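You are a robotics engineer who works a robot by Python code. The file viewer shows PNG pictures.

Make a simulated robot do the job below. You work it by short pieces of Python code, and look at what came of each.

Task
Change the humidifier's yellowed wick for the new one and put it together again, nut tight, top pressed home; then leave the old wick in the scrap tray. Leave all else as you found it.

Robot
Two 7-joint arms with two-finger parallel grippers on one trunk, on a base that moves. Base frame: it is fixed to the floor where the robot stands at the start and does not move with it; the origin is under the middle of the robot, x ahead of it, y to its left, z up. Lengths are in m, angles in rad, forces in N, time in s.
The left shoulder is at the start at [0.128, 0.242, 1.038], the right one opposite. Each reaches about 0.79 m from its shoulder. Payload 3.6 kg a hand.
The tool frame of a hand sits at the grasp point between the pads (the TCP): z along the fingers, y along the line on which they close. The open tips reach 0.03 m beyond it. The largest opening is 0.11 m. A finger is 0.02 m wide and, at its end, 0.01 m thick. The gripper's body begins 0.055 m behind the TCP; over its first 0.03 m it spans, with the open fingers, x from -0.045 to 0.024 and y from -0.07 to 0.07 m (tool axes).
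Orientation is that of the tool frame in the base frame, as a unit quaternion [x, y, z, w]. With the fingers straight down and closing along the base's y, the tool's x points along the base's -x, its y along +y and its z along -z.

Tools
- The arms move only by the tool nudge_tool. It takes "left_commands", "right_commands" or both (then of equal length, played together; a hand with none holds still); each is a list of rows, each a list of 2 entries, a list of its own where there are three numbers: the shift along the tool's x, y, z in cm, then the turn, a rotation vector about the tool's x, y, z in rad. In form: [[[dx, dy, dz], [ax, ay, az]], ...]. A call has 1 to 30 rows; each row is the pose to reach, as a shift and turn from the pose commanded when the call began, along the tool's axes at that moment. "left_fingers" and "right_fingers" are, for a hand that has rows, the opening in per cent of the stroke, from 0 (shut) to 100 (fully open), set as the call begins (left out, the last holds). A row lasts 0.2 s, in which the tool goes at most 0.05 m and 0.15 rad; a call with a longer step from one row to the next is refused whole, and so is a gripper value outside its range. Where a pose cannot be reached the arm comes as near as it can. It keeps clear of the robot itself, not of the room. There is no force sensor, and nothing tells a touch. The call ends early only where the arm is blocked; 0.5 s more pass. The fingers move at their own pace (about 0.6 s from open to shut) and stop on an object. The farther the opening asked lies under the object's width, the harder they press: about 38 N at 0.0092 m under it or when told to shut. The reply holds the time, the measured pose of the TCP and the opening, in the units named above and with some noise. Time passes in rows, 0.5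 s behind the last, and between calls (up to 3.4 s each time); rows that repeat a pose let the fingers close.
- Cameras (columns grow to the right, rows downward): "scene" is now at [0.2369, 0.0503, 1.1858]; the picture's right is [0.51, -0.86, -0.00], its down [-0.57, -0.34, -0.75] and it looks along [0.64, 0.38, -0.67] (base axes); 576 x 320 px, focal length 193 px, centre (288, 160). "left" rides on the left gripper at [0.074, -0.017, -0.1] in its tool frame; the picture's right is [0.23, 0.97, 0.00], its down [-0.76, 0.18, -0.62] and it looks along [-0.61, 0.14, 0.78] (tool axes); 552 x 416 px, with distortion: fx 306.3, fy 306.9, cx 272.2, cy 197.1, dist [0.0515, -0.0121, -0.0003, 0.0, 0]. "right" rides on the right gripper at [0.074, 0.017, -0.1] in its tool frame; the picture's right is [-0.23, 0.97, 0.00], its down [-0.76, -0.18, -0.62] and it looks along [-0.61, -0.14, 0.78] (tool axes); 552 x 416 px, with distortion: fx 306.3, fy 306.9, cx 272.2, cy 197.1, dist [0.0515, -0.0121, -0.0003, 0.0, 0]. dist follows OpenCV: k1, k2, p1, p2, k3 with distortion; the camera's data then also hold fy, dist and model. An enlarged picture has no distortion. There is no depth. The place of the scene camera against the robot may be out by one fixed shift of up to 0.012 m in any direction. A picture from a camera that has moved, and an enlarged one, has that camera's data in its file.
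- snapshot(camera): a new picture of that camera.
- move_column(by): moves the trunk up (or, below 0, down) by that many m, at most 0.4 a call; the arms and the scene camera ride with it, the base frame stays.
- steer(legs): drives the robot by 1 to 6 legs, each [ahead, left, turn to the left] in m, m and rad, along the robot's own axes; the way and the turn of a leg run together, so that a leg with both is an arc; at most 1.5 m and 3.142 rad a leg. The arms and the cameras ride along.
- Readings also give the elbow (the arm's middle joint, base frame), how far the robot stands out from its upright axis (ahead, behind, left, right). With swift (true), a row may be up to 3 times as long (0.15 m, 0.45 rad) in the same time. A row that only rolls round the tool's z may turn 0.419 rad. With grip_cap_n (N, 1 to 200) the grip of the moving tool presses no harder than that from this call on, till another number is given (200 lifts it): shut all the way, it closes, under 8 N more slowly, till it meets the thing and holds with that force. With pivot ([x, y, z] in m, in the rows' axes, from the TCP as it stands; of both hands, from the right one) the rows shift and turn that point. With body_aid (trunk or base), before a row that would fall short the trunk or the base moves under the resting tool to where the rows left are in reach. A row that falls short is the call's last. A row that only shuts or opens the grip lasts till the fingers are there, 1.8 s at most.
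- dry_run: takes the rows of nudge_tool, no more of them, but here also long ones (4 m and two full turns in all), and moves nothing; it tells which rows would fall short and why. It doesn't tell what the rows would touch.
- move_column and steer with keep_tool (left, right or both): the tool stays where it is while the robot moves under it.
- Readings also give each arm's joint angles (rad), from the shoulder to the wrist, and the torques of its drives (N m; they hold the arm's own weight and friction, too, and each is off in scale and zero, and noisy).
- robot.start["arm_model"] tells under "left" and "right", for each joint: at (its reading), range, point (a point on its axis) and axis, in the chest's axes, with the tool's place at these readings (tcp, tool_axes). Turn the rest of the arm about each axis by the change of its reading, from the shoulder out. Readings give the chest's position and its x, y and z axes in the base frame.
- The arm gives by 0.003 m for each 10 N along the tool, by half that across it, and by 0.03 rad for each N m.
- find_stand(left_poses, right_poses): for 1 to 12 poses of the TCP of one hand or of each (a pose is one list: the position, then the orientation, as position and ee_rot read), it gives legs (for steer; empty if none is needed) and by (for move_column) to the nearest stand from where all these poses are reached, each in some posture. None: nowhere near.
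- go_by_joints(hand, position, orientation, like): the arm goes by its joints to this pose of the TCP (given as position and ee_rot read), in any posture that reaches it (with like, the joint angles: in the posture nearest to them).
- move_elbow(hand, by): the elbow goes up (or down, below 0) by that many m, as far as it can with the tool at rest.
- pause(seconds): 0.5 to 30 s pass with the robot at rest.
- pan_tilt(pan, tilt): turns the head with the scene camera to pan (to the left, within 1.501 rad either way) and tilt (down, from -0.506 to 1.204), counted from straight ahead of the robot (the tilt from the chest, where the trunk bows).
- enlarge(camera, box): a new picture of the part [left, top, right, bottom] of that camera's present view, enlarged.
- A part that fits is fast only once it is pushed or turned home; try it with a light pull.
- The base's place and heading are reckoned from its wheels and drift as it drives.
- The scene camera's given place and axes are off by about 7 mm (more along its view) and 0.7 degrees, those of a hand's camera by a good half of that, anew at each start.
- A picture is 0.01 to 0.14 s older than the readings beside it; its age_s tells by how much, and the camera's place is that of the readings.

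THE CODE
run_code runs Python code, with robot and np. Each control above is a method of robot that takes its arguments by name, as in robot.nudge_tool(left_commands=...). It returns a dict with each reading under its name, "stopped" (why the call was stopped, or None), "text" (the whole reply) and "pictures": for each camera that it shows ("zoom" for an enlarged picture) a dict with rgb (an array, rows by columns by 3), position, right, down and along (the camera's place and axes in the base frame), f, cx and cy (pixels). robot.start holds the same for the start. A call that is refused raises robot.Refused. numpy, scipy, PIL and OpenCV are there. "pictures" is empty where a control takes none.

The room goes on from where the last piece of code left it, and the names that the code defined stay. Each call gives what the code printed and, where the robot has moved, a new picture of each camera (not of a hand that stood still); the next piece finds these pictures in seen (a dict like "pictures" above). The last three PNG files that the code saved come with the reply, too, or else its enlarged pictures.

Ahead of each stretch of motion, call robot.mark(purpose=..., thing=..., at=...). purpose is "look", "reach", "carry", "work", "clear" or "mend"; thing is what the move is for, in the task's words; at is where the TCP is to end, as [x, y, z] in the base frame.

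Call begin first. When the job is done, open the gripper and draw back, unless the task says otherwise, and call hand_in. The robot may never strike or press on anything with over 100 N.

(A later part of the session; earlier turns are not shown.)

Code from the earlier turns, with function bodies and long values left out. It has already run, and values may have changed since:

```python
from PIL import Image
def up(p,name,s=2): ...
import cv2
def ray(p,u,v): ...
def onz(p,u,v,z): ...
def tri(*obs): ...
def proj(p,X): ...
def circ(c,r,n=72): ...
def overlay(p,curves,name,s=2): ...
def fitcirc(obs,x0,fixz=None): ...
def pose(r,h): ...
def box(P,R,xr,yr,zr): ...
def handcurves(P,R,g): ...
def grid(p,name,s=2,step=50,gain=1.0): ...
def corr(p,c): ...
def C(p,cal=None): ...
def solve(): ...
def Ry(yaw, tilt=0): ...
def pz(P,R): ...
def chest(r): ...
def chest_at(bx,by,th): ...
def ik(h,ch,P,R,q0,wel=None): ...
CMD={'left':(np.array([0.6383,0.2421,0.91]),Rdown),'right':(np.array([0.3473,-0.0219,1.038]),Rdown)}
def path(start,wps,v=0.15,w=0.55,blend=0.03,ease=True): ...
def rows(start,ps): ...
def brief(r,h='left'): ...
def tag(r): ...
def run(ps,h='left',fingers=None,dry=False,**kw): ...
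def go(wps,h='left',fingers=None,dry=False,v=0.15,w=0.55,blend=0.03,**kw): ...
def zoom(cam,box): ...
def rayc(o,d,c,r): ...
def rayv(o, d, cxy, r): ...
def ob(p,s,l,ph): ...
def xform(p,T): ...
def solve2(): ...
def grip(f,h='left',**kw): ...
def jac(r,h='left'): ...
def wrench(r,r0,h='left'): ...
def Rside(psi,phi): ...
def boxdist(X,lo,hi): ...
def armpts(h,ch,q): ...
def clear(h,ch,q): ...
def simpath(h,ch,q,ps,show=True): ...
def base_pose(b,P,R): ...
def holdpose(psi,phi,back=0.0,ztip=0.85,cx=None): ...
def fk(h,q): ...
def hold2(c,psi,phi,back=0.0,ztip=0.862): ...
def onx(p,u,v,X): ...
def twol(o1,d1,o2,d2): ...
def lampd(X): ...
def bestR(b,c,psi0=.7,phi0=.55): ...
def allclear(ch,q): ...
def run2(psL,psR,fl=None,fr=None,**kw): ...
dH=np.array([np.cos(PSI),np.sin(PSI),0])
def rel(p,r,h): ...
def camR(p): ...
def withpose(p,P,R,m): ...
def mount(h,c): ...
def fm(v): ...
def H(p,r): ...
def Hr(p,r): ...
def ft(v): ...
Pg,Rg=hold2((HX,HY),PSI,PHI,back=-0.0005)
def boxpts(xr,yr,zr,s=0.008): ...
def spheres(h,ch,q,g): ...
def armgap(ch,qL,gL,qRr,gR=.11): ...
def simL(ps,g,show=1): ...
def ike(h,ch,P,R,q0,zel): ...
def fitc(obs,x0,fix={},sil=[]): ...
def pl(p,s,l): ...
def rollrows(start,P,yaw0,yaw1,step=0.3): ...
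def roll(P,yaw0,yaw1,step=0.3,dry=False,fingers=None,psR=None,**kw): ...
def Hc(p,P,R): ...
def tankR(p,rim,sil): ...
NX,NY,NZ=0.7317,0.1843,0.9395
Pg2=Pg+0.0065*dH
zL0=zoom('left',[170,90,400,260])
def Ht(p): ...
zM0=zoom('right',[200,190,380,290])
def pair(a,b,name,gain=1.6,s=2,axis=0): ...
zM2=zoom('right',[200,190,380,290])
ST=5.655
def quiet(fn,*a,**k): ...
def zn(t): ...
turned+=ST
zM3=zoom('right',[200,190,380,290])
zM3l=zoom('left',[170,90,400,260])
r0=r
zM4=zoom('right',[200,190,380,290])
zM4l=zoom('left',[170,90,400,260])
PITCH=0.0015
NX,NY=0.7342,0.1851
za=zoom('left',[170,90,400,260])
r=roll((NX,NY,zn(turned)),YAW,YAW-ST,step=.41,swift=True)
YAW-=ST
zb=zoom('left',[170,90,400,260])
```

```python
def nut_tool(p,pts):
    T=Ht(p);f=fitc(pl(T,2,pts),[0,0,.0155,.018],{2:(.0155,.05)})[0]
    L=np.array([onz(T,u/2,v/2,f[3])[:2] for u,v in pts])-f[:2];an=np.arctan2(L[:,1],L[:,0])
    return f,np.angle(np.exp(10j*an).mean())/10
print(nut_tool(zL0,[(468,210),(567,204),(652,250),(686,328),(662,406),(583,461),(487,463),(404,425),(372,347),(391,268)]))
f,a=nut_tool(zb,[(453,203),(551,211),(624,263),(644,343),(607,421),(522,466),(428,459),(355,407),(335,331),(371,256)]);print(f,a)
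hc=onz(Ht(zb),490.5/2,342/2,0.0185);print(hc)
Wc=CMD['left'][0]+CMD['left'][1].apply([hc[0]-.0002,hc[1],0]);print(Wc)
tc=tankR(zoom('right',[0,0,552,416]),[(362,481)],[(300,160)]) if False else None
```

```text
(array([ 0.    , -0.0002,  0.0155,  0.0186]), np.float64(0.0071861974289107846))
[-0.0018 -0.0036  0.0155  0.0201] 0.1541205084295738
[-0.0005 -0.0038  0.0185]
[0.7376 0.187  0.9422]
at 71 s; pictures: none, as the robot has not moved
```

```python
NX,NY=0.7376,0.1868
Pg3=Pg2+0.006*dH
robot.mark(purpose='work',thing='nut',at=[NX,NY,zn(turned+ST)])
r=quiet(run2,path(CMD['left'],[((NX,NY,zn(turned)),CMD['left'][1])],v=.02),path(CMD['right'],[(Pg3,Rg)],v=.02),fr=100)
zc=zoom('left',[170,90,400,260])
r=run2([CMD['left']],[CMD['right']],fl=0,fr=0)
r=roll((NX,NY,zn(turned+ST)+.003),YAW,YAW+ST,step=.33,swift=True);YAW+=ST;turned+=ST;brief(r,'right')
zM5=zoom('right',[200,190,380,290]);zM5l=zoom('left',[170,90,400,260])
pair(zM4,zM5,'a.png',2.0,s=1,axis=1);grid(zc,'b.png',gain=1.6);grid(zM5l,'c.png',gain=1.6)
```

```text
t 73.4 stopped None P [0.7358 0.1873 0.944 ] err mm [-1.8  0.5  1.8] rot err [0.    0.    0.001] gap 0.0282
  q [1.785, 0.22, -0.831, 0.805, 2.068, -2.648, -2.906] tau [16.59, 0.58, 5.33, 4.01, -0.04, 0.15, 0.08] elbow [0.4782, 0.2678, 1.032] chest [0.1563, -0.0302, 1.0464]
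t 73.4 stopped None P [0.6899 0.1609 0.874 ] err mm [-0.2 -0.5  1.8] rot err [0.001 0.002 0.005] gap 0.1093
  q [2.053, -0.188, -1.986, 1.262, -2.531, 0.923, -1.918] tau [14.78, 2.2, 6.54, -2.07, -0.56, 0.01, 0.0] elbow [0.478, -0.1777, 1.0778] chest [0.1563, -0.0302, 1.0464]
t 77.6 stopped None P [0.7376 0.1881 0.9469] err mm [0.  1.3 0.3] rot err [-0.    -0.003  0.005] gap 0.0284
  q [2.169, 0.29, -1.911, 0.789, 2.578, -1.941, 2.318] tau [19.11, -0.04, 7.51, -0.77, 0.14, -0.07, 0.11] elbow [0.4659, 0.2827, 1.119] chest [0.1576, -0.0306, 1.0456]
["left joints allow a turn about the tool's z of: [5.76, -0.873]"]
t 77.6 stopped None P [0.6898 0.161  0.874 ] err mm [-0.3 -0.4  1.8] rot err [0.003 0.    0.001] gap 0.107
  q [2.051, -0.19, -1.986, 1.264, -2.539, 0.925, -1.909] tau [14.5, 2.5, 6.68, -1.16, -0.53, -0.17, -0.01] elbow [0.4759, -0.1777, 1.0795] chest [0.1576, -0.0306, 1.0456]
at 78 s; pictures: scene, right, left, a.png, b.png, c.png
```

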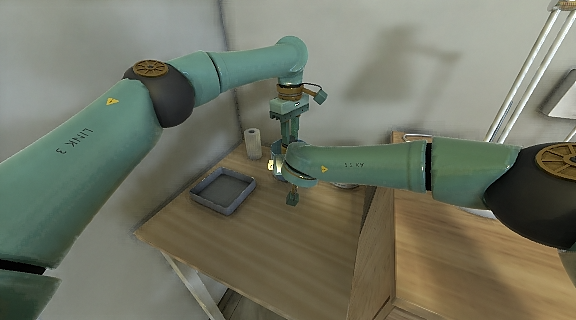

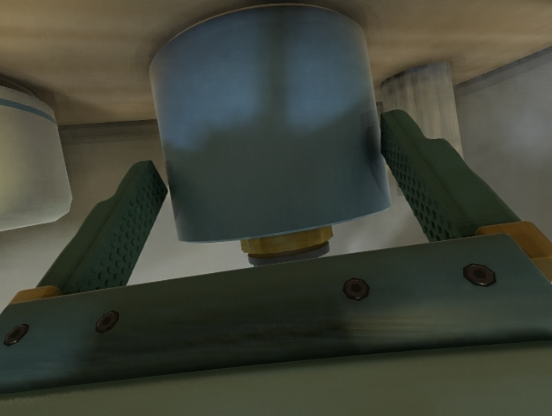

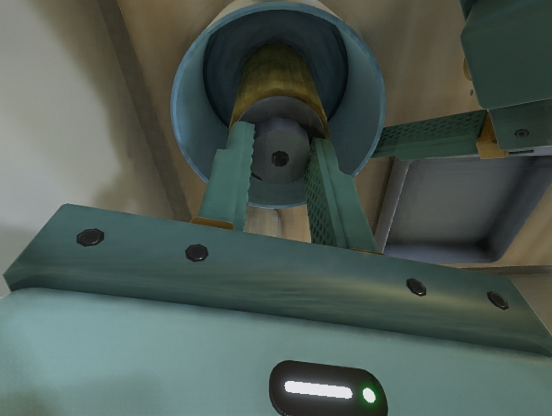

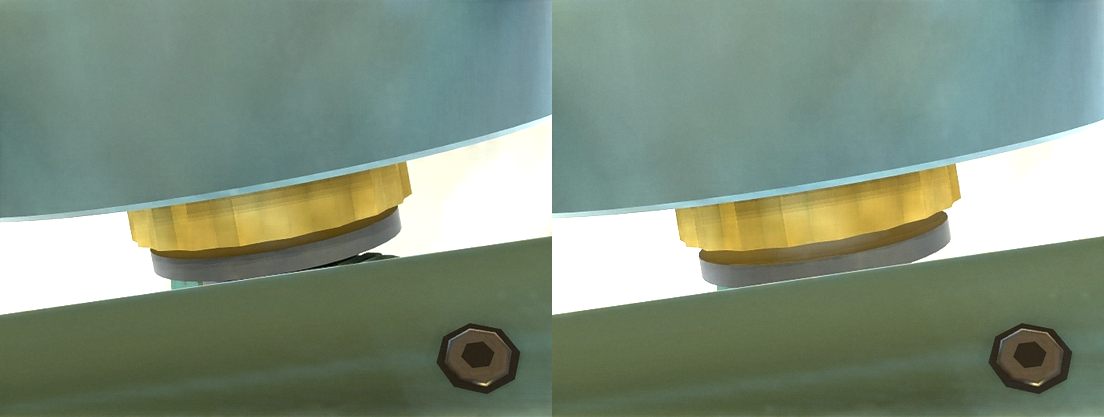

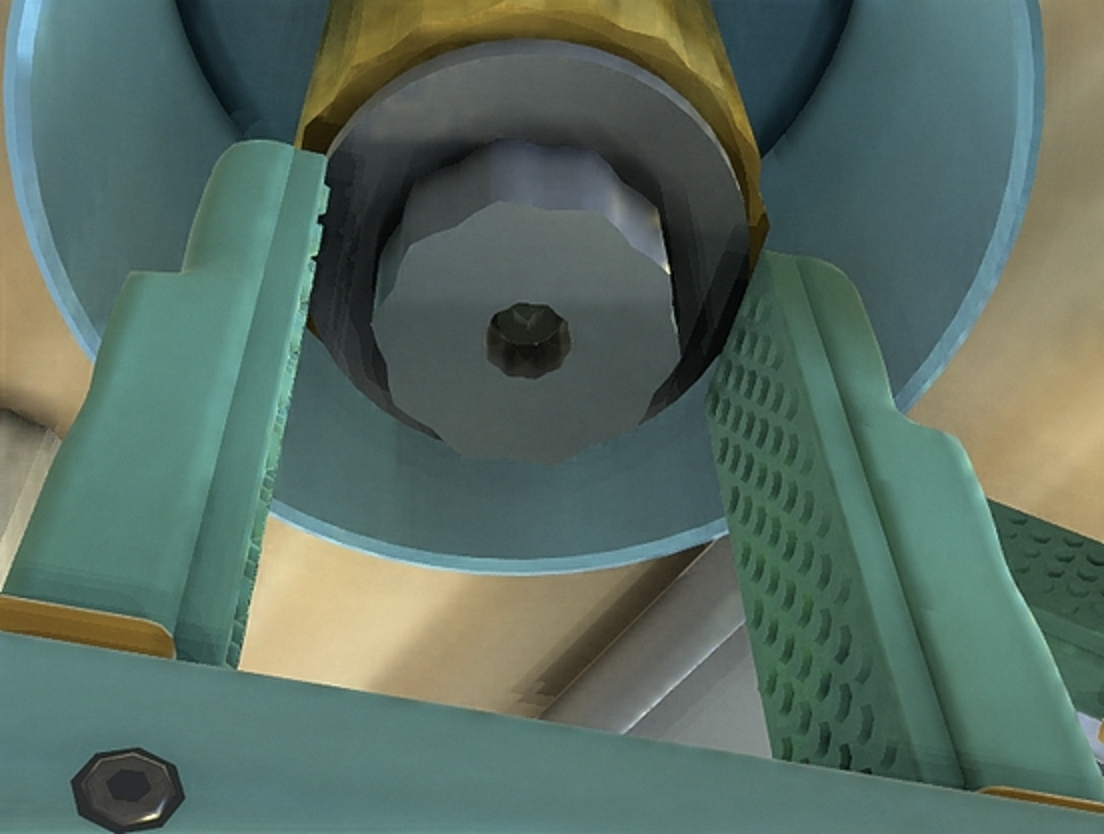

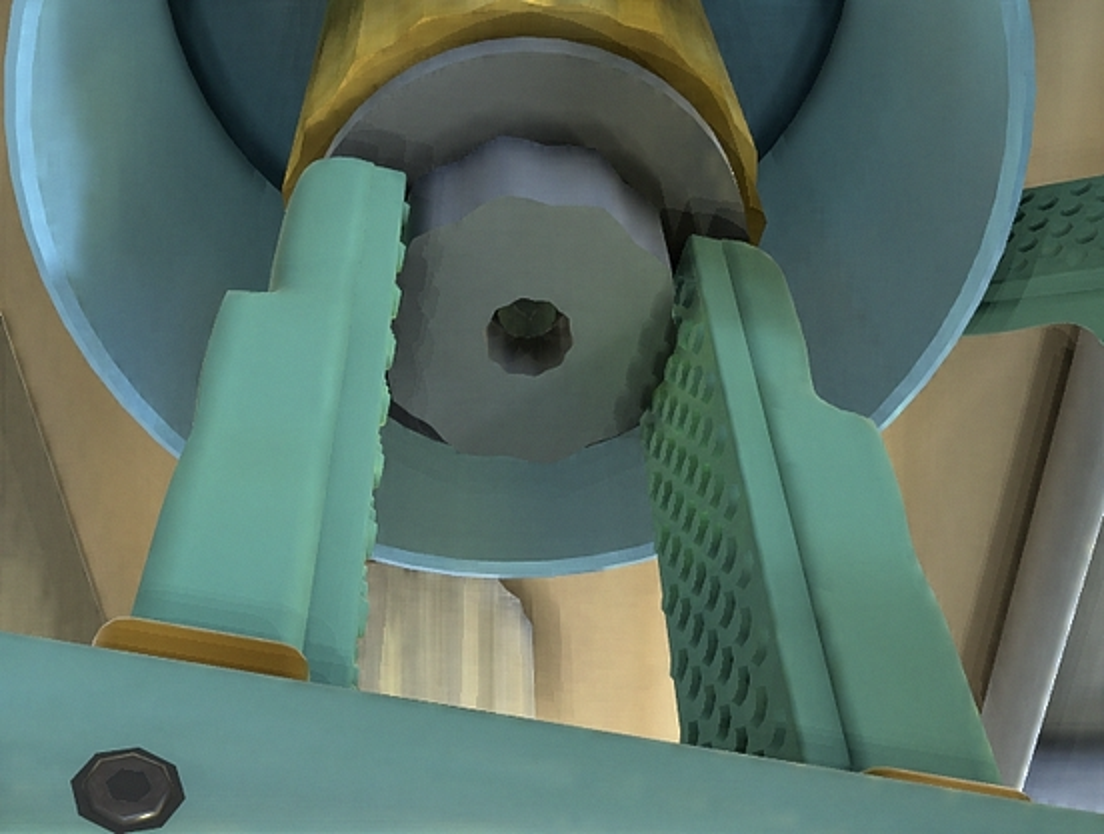

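```python
def back(dyaw,z):
    global YAW
    quiet(run2,[(np.array([CMD['left'][0][0],CMD['left'][0][1],z+.0005]),CMD['left'][1])],[CMD['right']],fl=40,fr=100)
    za=zoom('left',[170,90,400,260])
    r=roll((NX,NY,z),YAW,YAW+dyaw,step=.41,swift=True);YAW+=dyaw
    zb=zoom('left',[170,90,400,260]);grid(za,'a.png',gain=1.6);grid(zb,'b.png',gain=1.6);return r,za,zb
NX,NY=NX+.001,NY+.0005
r,za,zb=back(-ST,zn(turned))
grid(zoom('right',[0,0,552,416]),'c.png',gain=1.5)
```

```text
t 81.7 stopped None P [0.7375 0.1887 0.9455] err mm [-1.1  1.4  1.9] rot err [-0.003 -0.    -0.004] gap 0.0441
  q [1.772, 0.197, -0.764, 0.787, 2.035, -2.691, -2.901] tau [17.26, 0.37, 5.1, 3.87, -0.12, -0.18, 0.12] elbow [0.4746, 0.2615, 1.0306] chest [0.1573, -0.0307, 1.046]
["left joints allow a turn about the tool's z of: [0.175, -6.283]"]
at 82 s; pictures: scene, left, a.png, b.png, c.png
```

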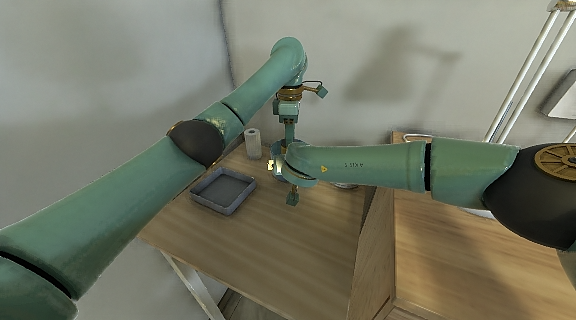

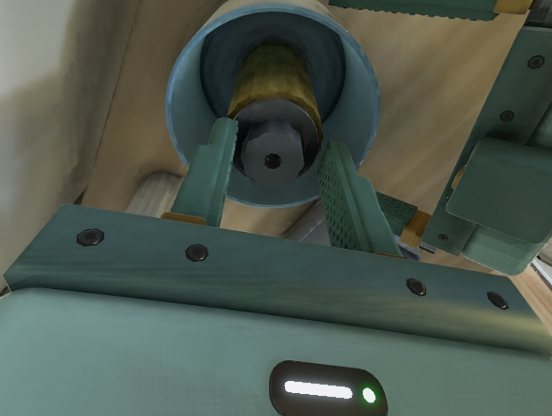

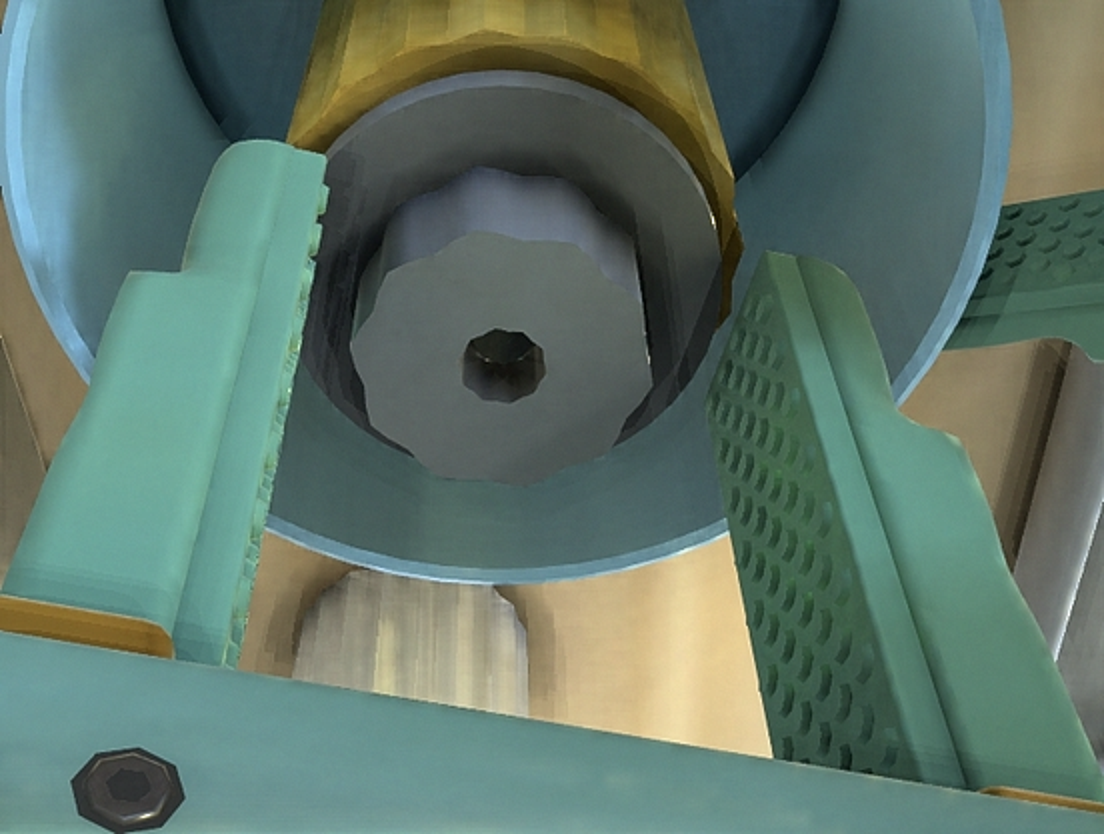

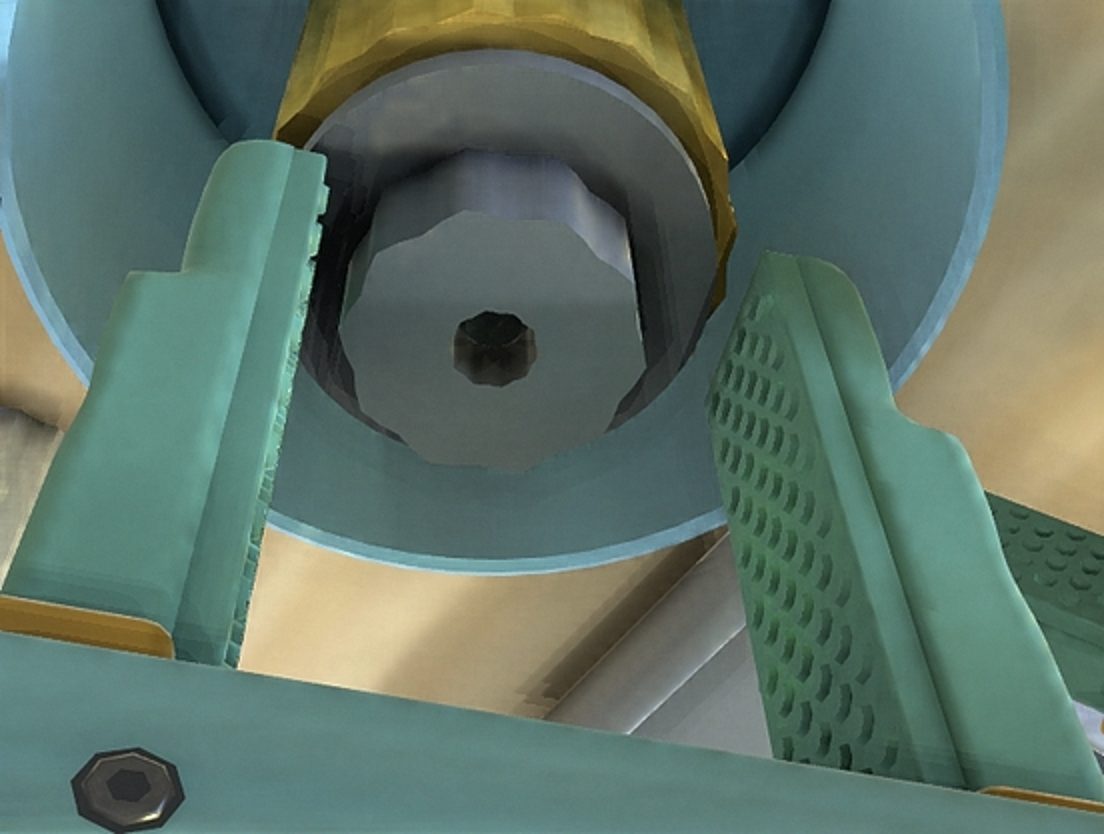

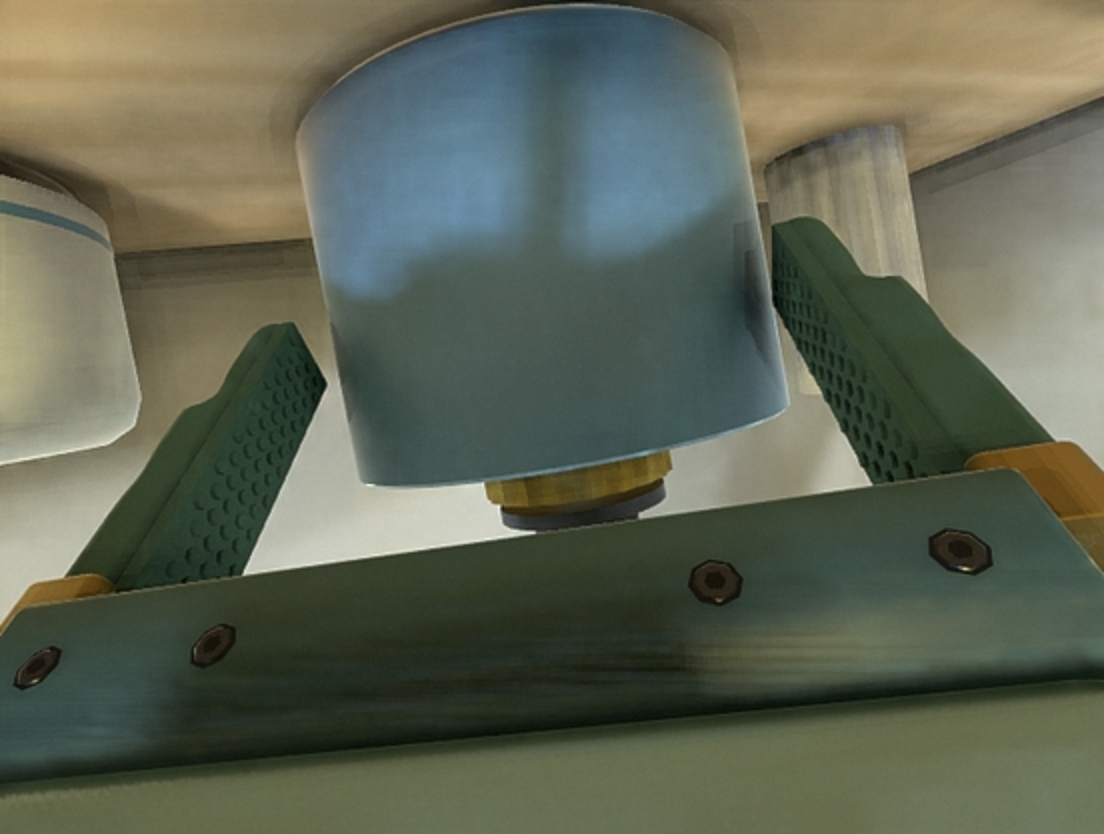

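```python
hc=onz(Ht(zb),495/2,348.5/2,0.0185);Wc=CMD['left'][0]+CMD['left'][1].apply([hc[0]-.0002,hc[1],0]);print(hc,Wc)
NX,NY=Wc[:2]
zr0=zoom('right',[200,190,380,290])
robot.mark(purpose='work',thing='nut',at=[NX,NY,zn(turned+ST)])
r=run([(np.array([NX,NY,zn(turned)]),CMD['left'][1])]*2,fingers=0,grip_cap_n=200)
r=roll((NX,NY,zn(turned+.75)),YAW,YAW+.75,step=.145);YAW+=.75;turned+=.75
zr1=zoom('right',[200,190,380,290]);pair(zr0,zr1,'a.png',2.0,s=1,axis=1);grid(zoom('left',[170,90,400,260]),'b.png',gain=1.6)
```

```text
[-0.0012 -0.0032  0.0185] [0.7412 0.1896 0.9436]
t 82.6 stopped None P [0.7395 0.1895 0.9455] err mm [-1.7 -0.1  1.9] rot err [-0.003 -0.    -0.004] gap 0.0286
  q [1.777, 0.19, -0.75, 0.763, 2.005, -2.681, -2.929] tau [16.52, 1.47, 4.58, 3.75, -0.16, -0.28, 0.07] elbow [0.4781, 0.2618, 1.0304] chest [0.1575, -0.0309, 1.0459]
["left joints allow a turn about the tool's z of: [0.175, -6.283]"]
t 84.5 stopped None P [0.7398 0.1909 0.9451] err mm [-1.4  1.3  1.4] rot err [-0.001 -0.002  0.001] gap 0.0286
  q [1.817, 0.223, -0.897, 0.761, 2.056, -2.569, -2.236] tau [16.9, -0.13, 4.65, 3.96, 0.29, 0.18, 0.15] elbow [0.4775, 0.2676, 1.0426] chest [0.1573, -0.0305, 1.046]
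["left joints allow a turn about the tool's z of: [0.873, -5.76]"]
at 84 s; pictures: scene, left, a.png, b.png
```

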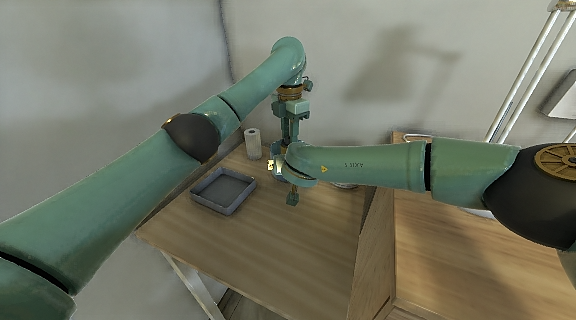

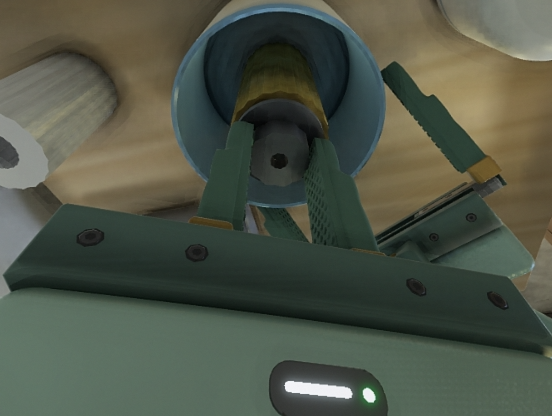

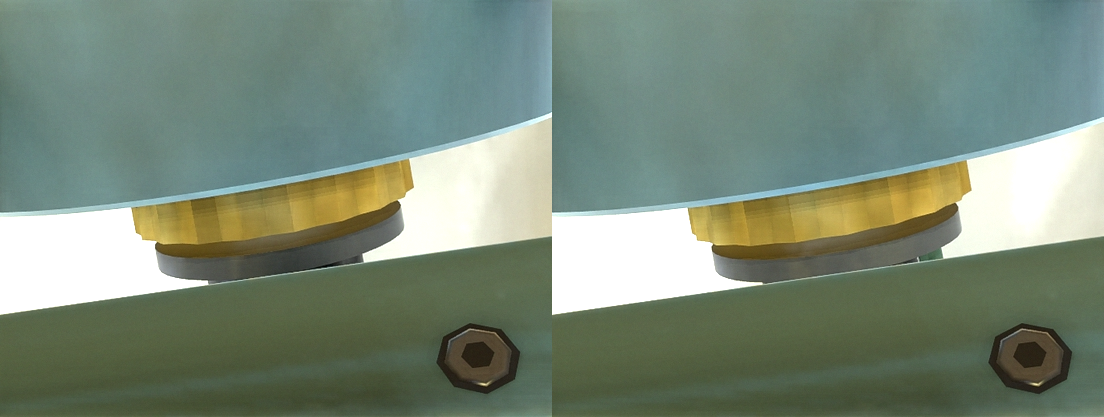

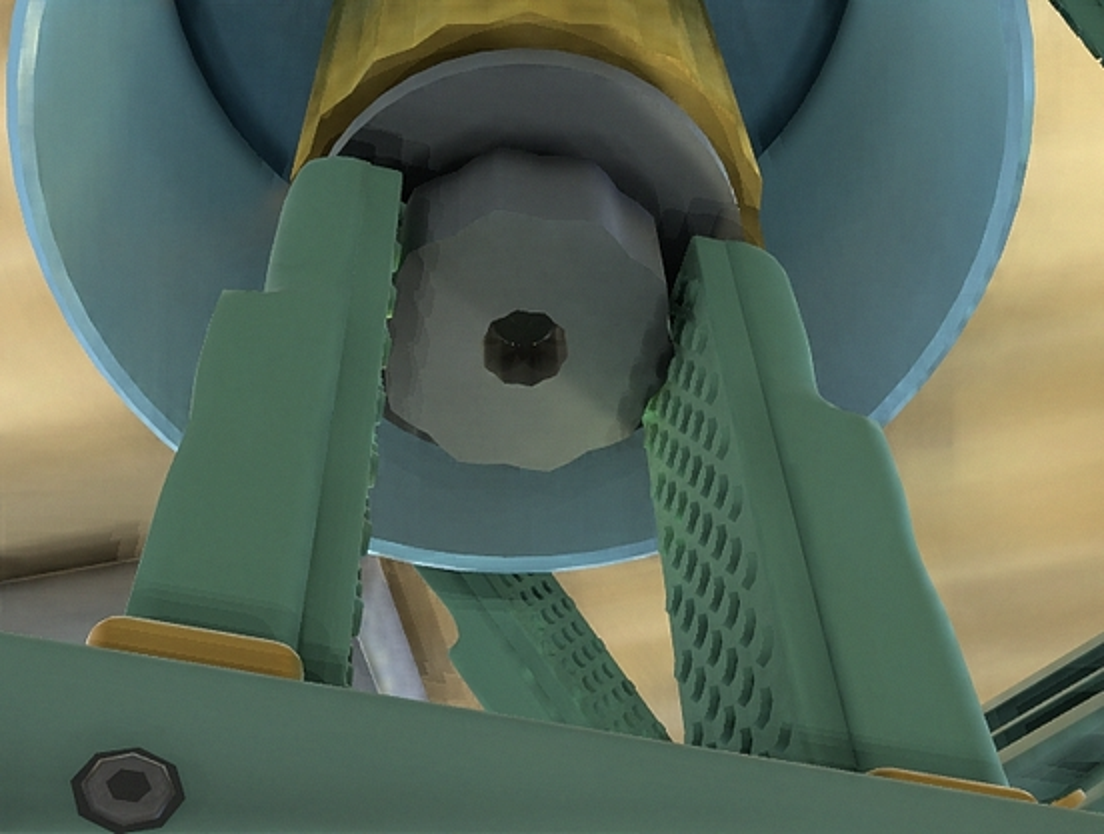

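```python
def crop(p,b): return {'rgb':p['rgb'][b[1]:b[3],b[0]:b[2]]}
bx=(110,150,440,290)
im=np.concatenate([crop(p,bx)['rgb'] for p in (zM0,zM5,zr0,zr1)],0)
im=np.clip((im.astype(float)-20)*2.4,0,255).astype('uint8');Image.fromarray(im).resize((330*2,560*2),Image.BICUBIC).save('a.png')
```

```text
at 84 s; pictures: a.png
```

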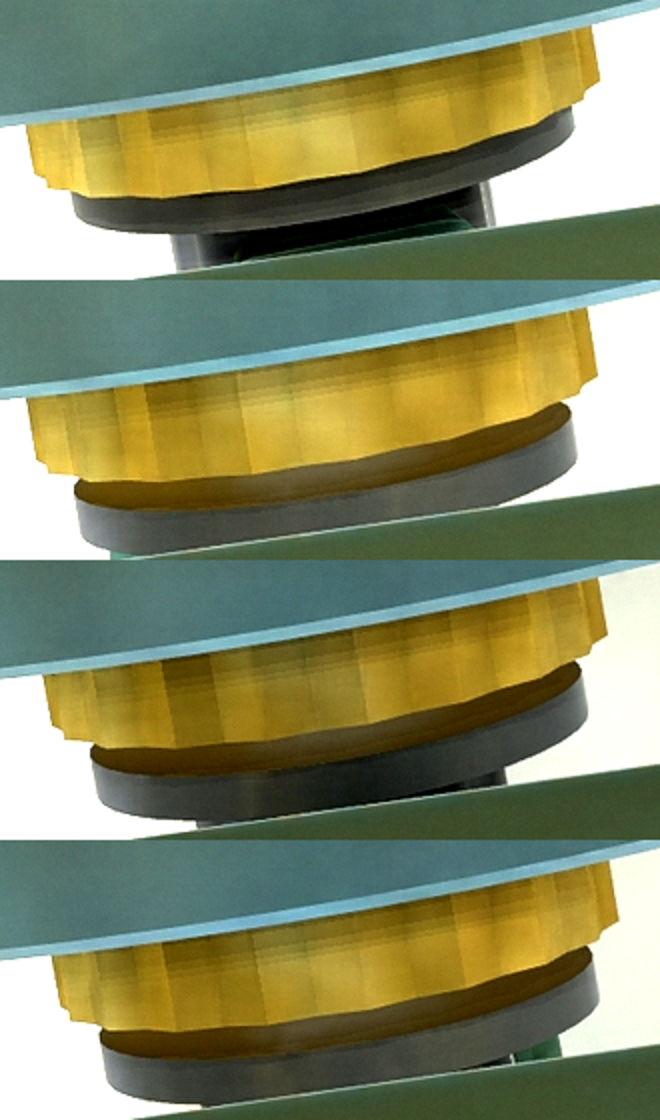

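```python
d=ST-.75
r=roll((NX,NY,zn(turned+d)),YAW,YAW+d,step=.33,swift=True);YAW+=d;turned+=d
zr2=zoom('right',[200,190,380,290]);zl2_=zoom('left',[170,90,400,260])
r=run([(CMD['left'][0]+[0,0,.0025],CMD['left'][1]),(CMD['left'][0]+[0,0,.005],CMD['left'][1])])
zr3=zoom('right',[200,190,380,290]);pair(zr2,zr3,'a.png',2.0,s=1,axis=1);pair(zl2_,zoom('left',[170,90,400,260]),'b.png',1.6,s=1,axis=1)
grid(zoom('right',[0,0,552,416]),'c.png',gain=1.5)
```

```text
t 88.3 stopped None P [0.7406 0.1901 0.9466] err mm [-0.6  0.5  1.7] rot err [ 0.    -0.007  0.005] gap 0.0286
  q [2.136, 0.288, -1.829, 0.759, 2.522, -1.986, 2.335] tau [16.66, 0.38, 6.51, 0.0, 0.09, -0.26, 0.1] elbow [0.4658, 0.2795, 1.112] chest [0.1574, -0.0307, 1.046]
["left joints allow a turn about the tool's z of: [5.76, -0.873]"]
t 89.0 stopped None P [0.7399 0.1902 0.9497] err mm [-1.3  0.6 -0.2] rot err [ 0.     0.    -0.001] gap 0.0286
  q [2.138, 0.286, -1.826, 0.754, 2.532, -1.998, 2.334] tau [19.04, 0.23, 7.7, -0.74, -0.13, -0.12, 0.11] elbow [0.466, 0.2795, 1.1119] chest [0.1575, -0.0307, 1.0459]
["left joints allow a turn about the tool's z of: [5.76, -0.873]"]
at 89 s; pictures: scene, left, a.png, b.png, c.png
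```

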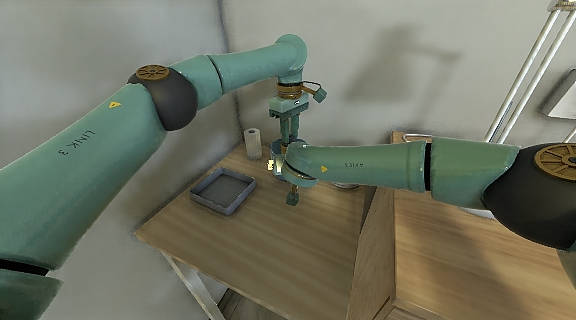

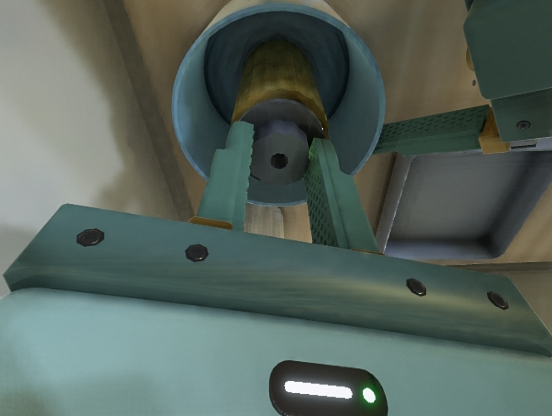

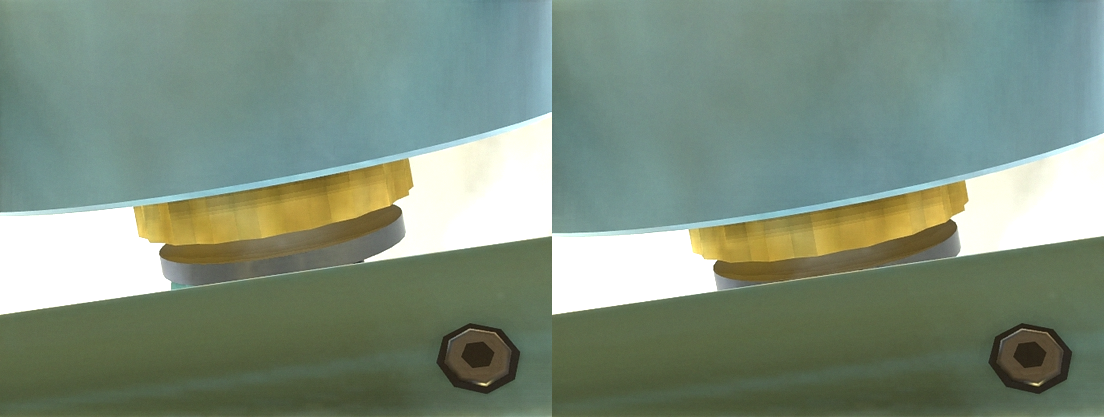

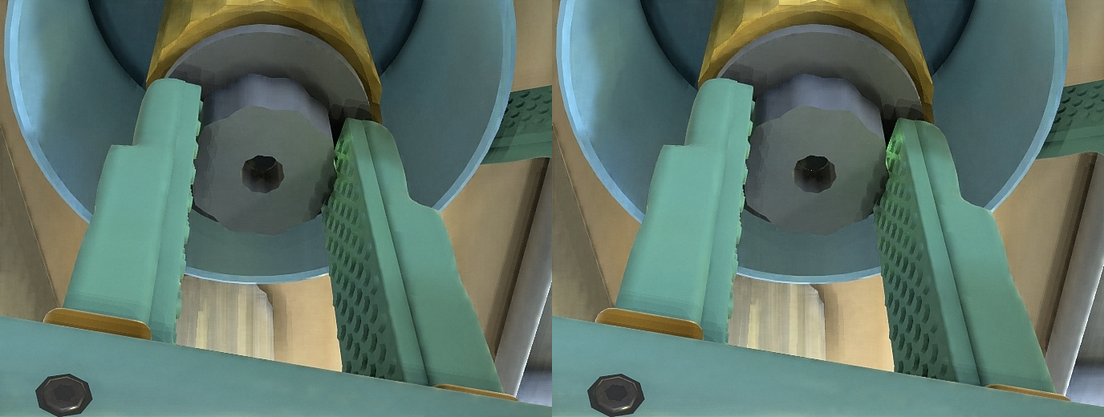

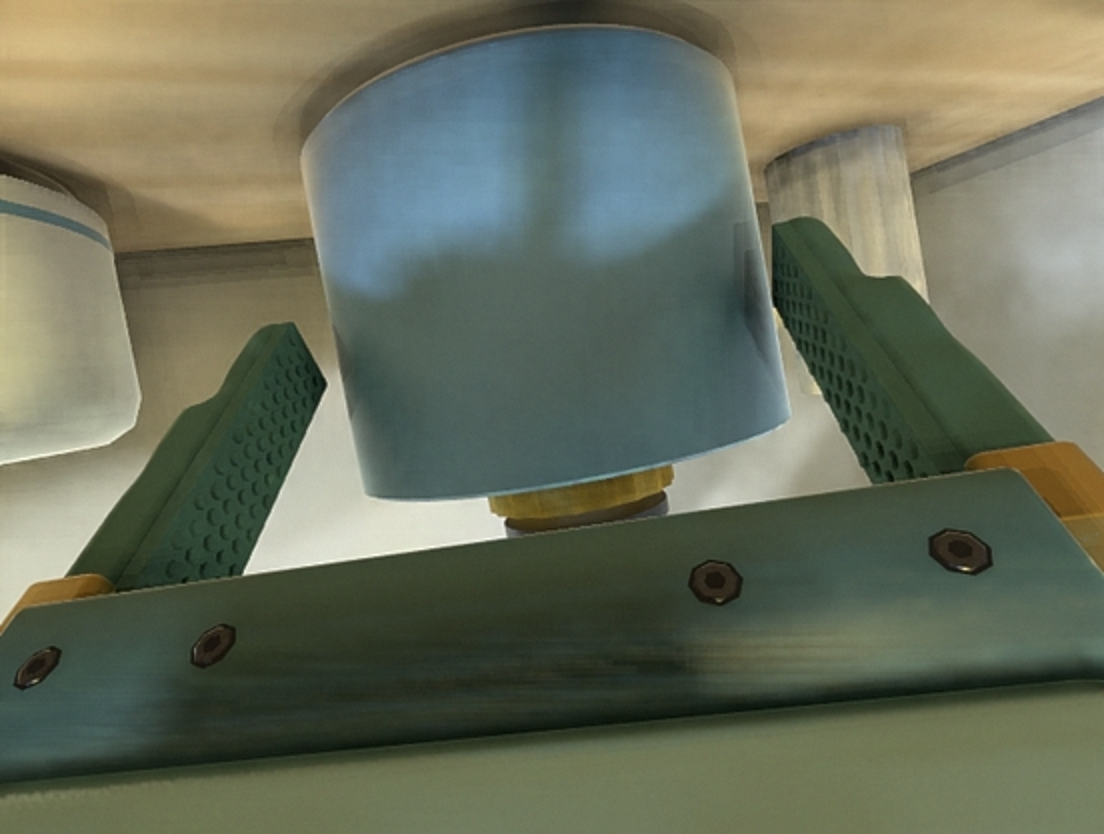

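```python
NX,NY=0.7265,0.1811
Pg0=Pg-0.002*dH
robot.mark(purpose='work',thing='nut',at=[NX,NY,zn(turned+ST)])
psL=path(CMD['left'],[((NX,NY,CMD['left'][0][2]-.001),CMD['left'][1]),((NX,NY,zn(turned)-.0005),CMD['left'][1])],v=.025,blend=.002)
psR=path(CMD['right'],[(Pg0,Rg)],v=.04)
r=run2(psL,psR)
def meas(z):
    g=z['rgb'].astype(float).mean(2);x0,x1,y0,y1=225,305,135,215
    sub=cv2.GaussianBlur(g[y0:y1,x0:x1],(0,0),1.2);bg=np.median(np.r_[sub[0],sub[-1],sub[:,0],sub[:,-1]])
    best=None
    yy,xx=np.mgrid[y0:y1,x0:x1]
    from scipy.ndimage import map_coordinates as mc
    gs=cv2.GaussianBlur(g,(0,0),0.8);t=np.linspace(0,2*np.pi,60,endpoint=False)
    for cx in np.arange(235,295,.5):
        for cy in np.arange(150,195,.5):
            a=mc(gs,[cy+20.5*np.sin(t),cx+23*np.cos(t)],order=1);b=mc(gs,[cy+16*np.sin(t),cx+18*np.cos(t)],order=1)
            sc=np.clip(np.log((a+3)/(b+3)),-.3,.3).mean()
            if best is None or sc>best[0]:best=(sc,cx+.5,cy+.5)
    return best
print(meas(zb),495/2,348.5/2,meas(za),504/2,366/2)
r=quiet(grip,40)
za=zoom('left',[170,90,400,260]);m=meas(za);hc=onz(Ht(za),m[1],m[2],.0185);print(m,hc,CMD['left'][0]+CMD['left'][1].apply([hc[0]-.0002,hc[1],0]))
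r=roll((NX,NY,zn(turned)),YAW,YAW-ST,step=.41,swift=True);YAW-=ST
zb=zoom('left',[170,90,400,260]);m=meas(zb);hc=onz(Ht(zb),m[1],m[2],.0185);print(m,hc,CMD['left'][0]+CMD['left'][1].apply([hc[0]-.0002,hc[1],0]))
grid(zb,'a.png',gain=1.6)
```

```text
t 90.6 stopped None P [0.7262 0.1816 0.9467] err mm [-0.3  0.5  2.3] rot err [ 0.001 -0.002 -0.002] gap 0.0286
  q [2.157, 0.339, -1.831, 0.904, 2.519, -1.962, 2.403] tau [18.43, 0.57, 8.51, -0.4, -0.06, -0.03, 0.06] elbow [0.4593, 0.2966, 1.12] chest [0.1576, -0.0306, 1.046]
t 90.6 stopped None P [0.6774 0.155  0.8739] err mm [-0.1  0.8  1.7] rot err [0.003 0.001 0.001] gap 0.1101
  q [2.068, -0.164, -1.993, 1.344, -2.58, 0.96, -1.862] tau [14.38, 1.96, 7.38, -1.71, -0.61, -0.21, -0.02] elbow [0.4811, -0.187, 1.0878] chest [0.1576, -0.0306, 1.046]
(np.float64(0.30000000000000004), np.float64(246.0), np.float64(173.0)) 247.5 174.25 (np.float64(0.30000000000000004), np.float64(250.0), np.float64(181.5)) 252.0 183.0
(np.float64(0.2881532870902594), np.float64(259.5), np.float64(176.0)) [-0.001  -0.0008  0.0185] [0.7276 0.182  0.9444]
t 94.7 stopped None P [0.7262 0.1808 0.9462] err mm [-0.3 -0.3  1.3] rot err [-0.003  0.002 -0.004] gap 0.0437
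  q [1.792, 0.274, -0.93, 0.909, 2.189, -2.63, -2.836] tau [16.99, 0.82, 5.51, 2.98, -0.08, -0.18, 0.13] elbow [0.4732, 0.2847, 1.0326] chest [0.1575, -0.0308, 1.0454]
["left joints allow a turn about the tool's z of: [0.175, -6.283]"]
(np.float64(0.289124925268054), np.float64(251.0), np.float64(173.0)) [-0.0007 -0.0026  0.0185] [0.7287 0.1828 0.9449]
at 95 s; pictures: scene, right, left, a.png
```

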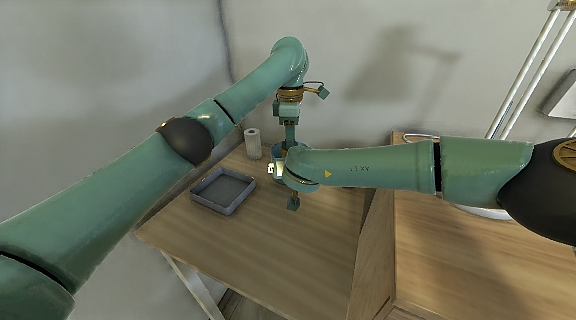

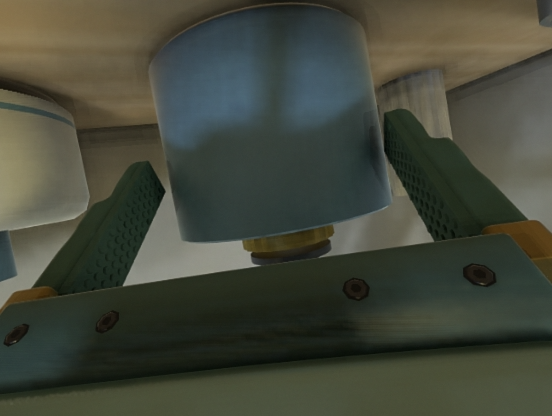

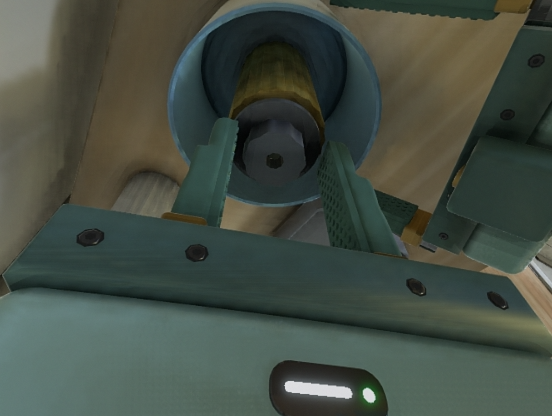

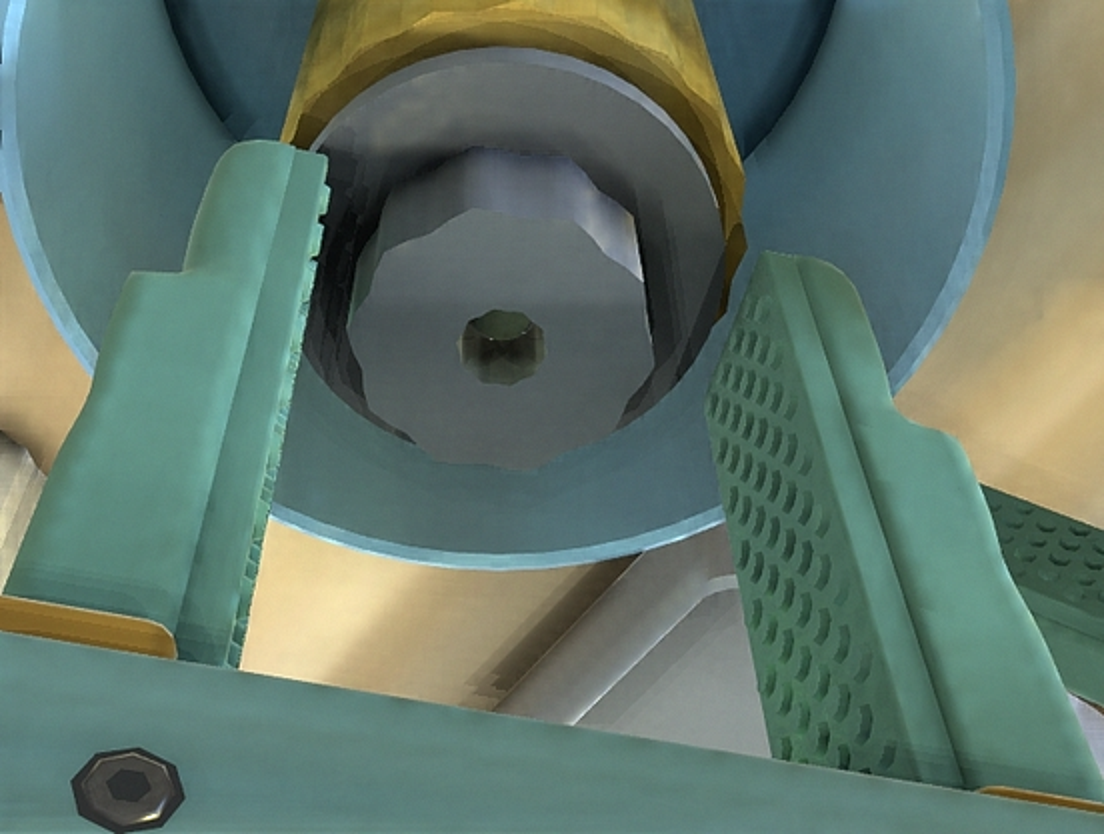

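```python
from scipy.ndimage import map_coordinates as mc
def rimy(z,cx):
    a=z['rgb'].astype(float);x=int(round(cx))+8
    col=a[262:310,x-6:x+7].mean(1);s=np.log((col[:,2]+2)/(col[:,0]+2));g=np.diff(s);k=g.argmin()
    w=np.clip(-g[max(0,k-2):k+3],0,None);return 262+1+(np.arange(max(0,k-2),k+3)[:len(w)]*w).sum()/w.sum()
def holefit(z):
    g=z['rgb'].astype(float).mean(2);gs=cv2.GaussianBlur(g,(0,0),0.7);t=np.linspace(0,2*np.pi,90,endpoint=False)
    _,cx,cy=meas(z);cx-=.5;cy-=.5
    for it in range(3):
        rr=np.arange(.7,1.3,.02);E=[]
        for a in t:
            pr=np.log(mc(gs,[cy+18.3*rr*np.sin(a),cx+20.7*rr*np.cos(a)],order=1)+3);d=np.diff(pr);k=d.argmax();E.append(rr[k]+.01)
        E=np.array(E);Mx=np.c_[np.ones(90),np.cos(t),np.sin(t)];c=np.linalg.lstsq(Mx,E,rcond=None)[0]
        w=np.abs(E-Mx@c)<.1;c=np.linalg.lstsq(Mx[w],E[w],rcond=None)[0];cx+=c[1]*20.7;cy+=c[2]*18.3
    return cx+.5,cy+.5
def look():
    z=zoom('left',[170,90,400,260]);cx,cy=holefit(z);hc=onz(Ht(z),cx,cy,.0185)
    W=CMD['left'][0]+CMD['left'][1].apply([hc[0]-.0002,hc[1],0]);print('turns %.2f yaw %.2f'%(turned/2/np.pi,YAW),'hole',round(cx,1),round(cy,1),'rim-hole %.1f'%(rimy(z,cx)-cy),'W',W);return z,W
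for z in (zL0,zc,za,zb):
    cx,cy=holefit(z);print(cx,cy,rimy(z,cx)-cy)
NX,NY=0.7283,0.1825
def unstroke():
    global YAW,turned
    quiet(run,[(np.array([NX,NY,zn(turned)]),CMD['left'][1])]*2,fingers=0)
    r=roll((NX,NY,zn(turned+ST)),YAW,YAW+ST,step=.36,swift=True);YAW+=ST;turned+=ST
    z0=zoom('left',[170,90,400,260]);cx,cy=holefit(z0);print('held rim-hole %.1f'%(rimy(z0,cx)-cy))
    quiet(grip,40);return look()
zr0=zoom('right',[200,190,380,290])
za,W=unstroke();grid(za,'a.png',gain=1.6)
zr1=zoom('right',[200,190,380,290]);pair(zr0,zr1,'b.png',2.0,s=1,axis=1)
```

```text
263.78849245539794 171.54056096393427 122.11588177227927
264.03532002564026 170.48952429765737 117.00472061987895
259.39143723358325 177.2642952692789 108.63540226938025
250.9372512736392 173.26526147020806 111.61283221732262
t 99.4 stopped None P [0.7292 0.1824 0.9477] err mm [ 0.9 -0.1  1.4] rot err [-0.001  0.002  0.008] gap 0.0286
  q [2.229, 0.312, -1.983, 0.885, 2.623, -1.895, 2.342] tau [16.45, 1.19, 5.35, -1.15, -0.43, -0.59, 0.11] elbow [0.4593, 0.2915, 1.1289] chest [0.1586, -0.0297, 1.042]
["left joints allow a turn about the tool's z of: [5.934, -0.698]"]
held rim-hole 105.9
turns 4.50 yaw 1.25 hole 264.5 157.7 rim-hole 114.8 W [0.7281 0.1793 0.9463]
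at 100 s; pictures: scene, left, a.png, b.png
```

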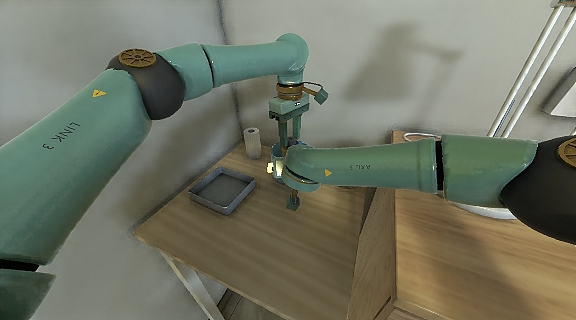

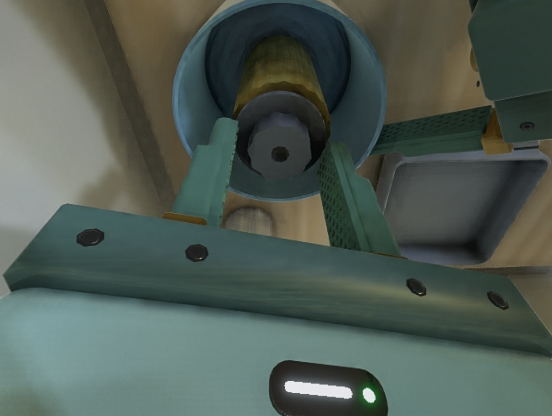

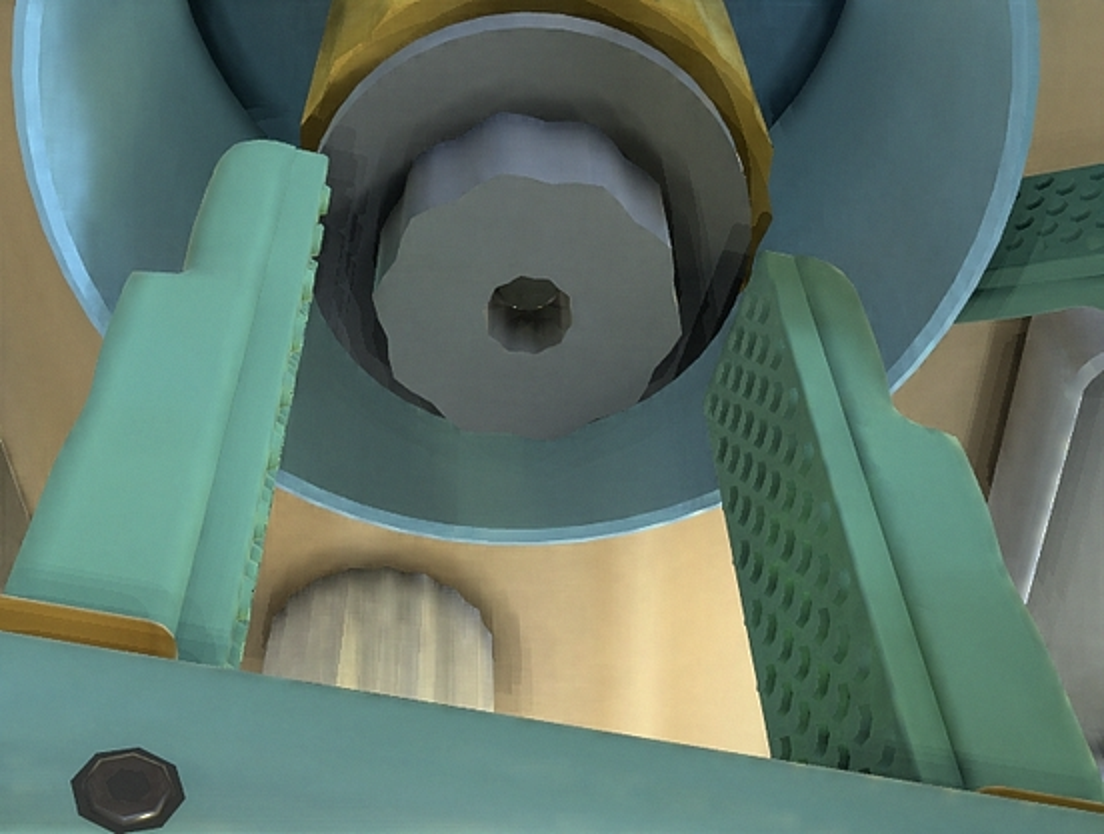

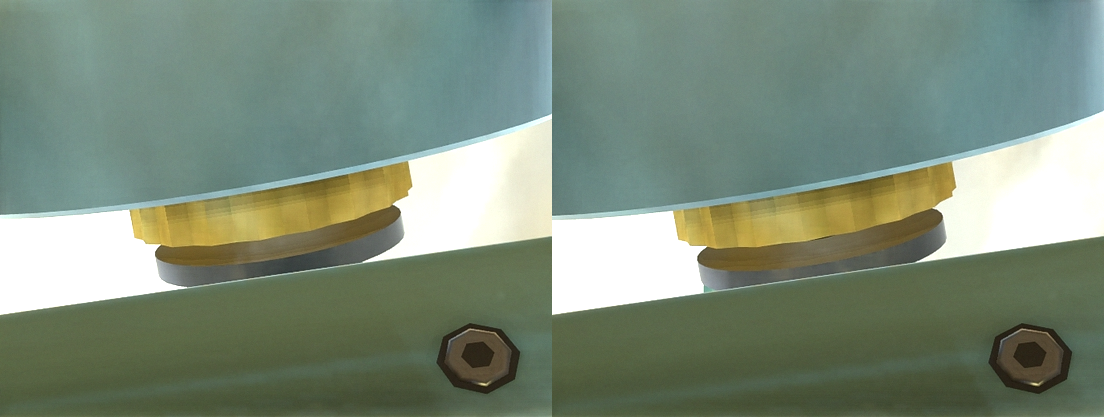

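```python
bx=(110,180,440,300)
im=np.concatenate([crop(p,bx)['rgb'] for p in (zM4,zM5,zr2,zr0,zr1)],0)
im=np.clip((im.astype(float)-10)*2.2,0,255).astype('uint8');Image.fromarray(im).resize((330*2,600*2),Image.BICUBIC).save('a.png')
grid(zoom('right',[230,215,345,280]),'b.png',gain=2.2)
grid(zoom('scene',[275,125,305,160]),'c.png',s=2,gain=1.6)
```

```text
at 100 s; pictures: a.png, b.png, c.png
```

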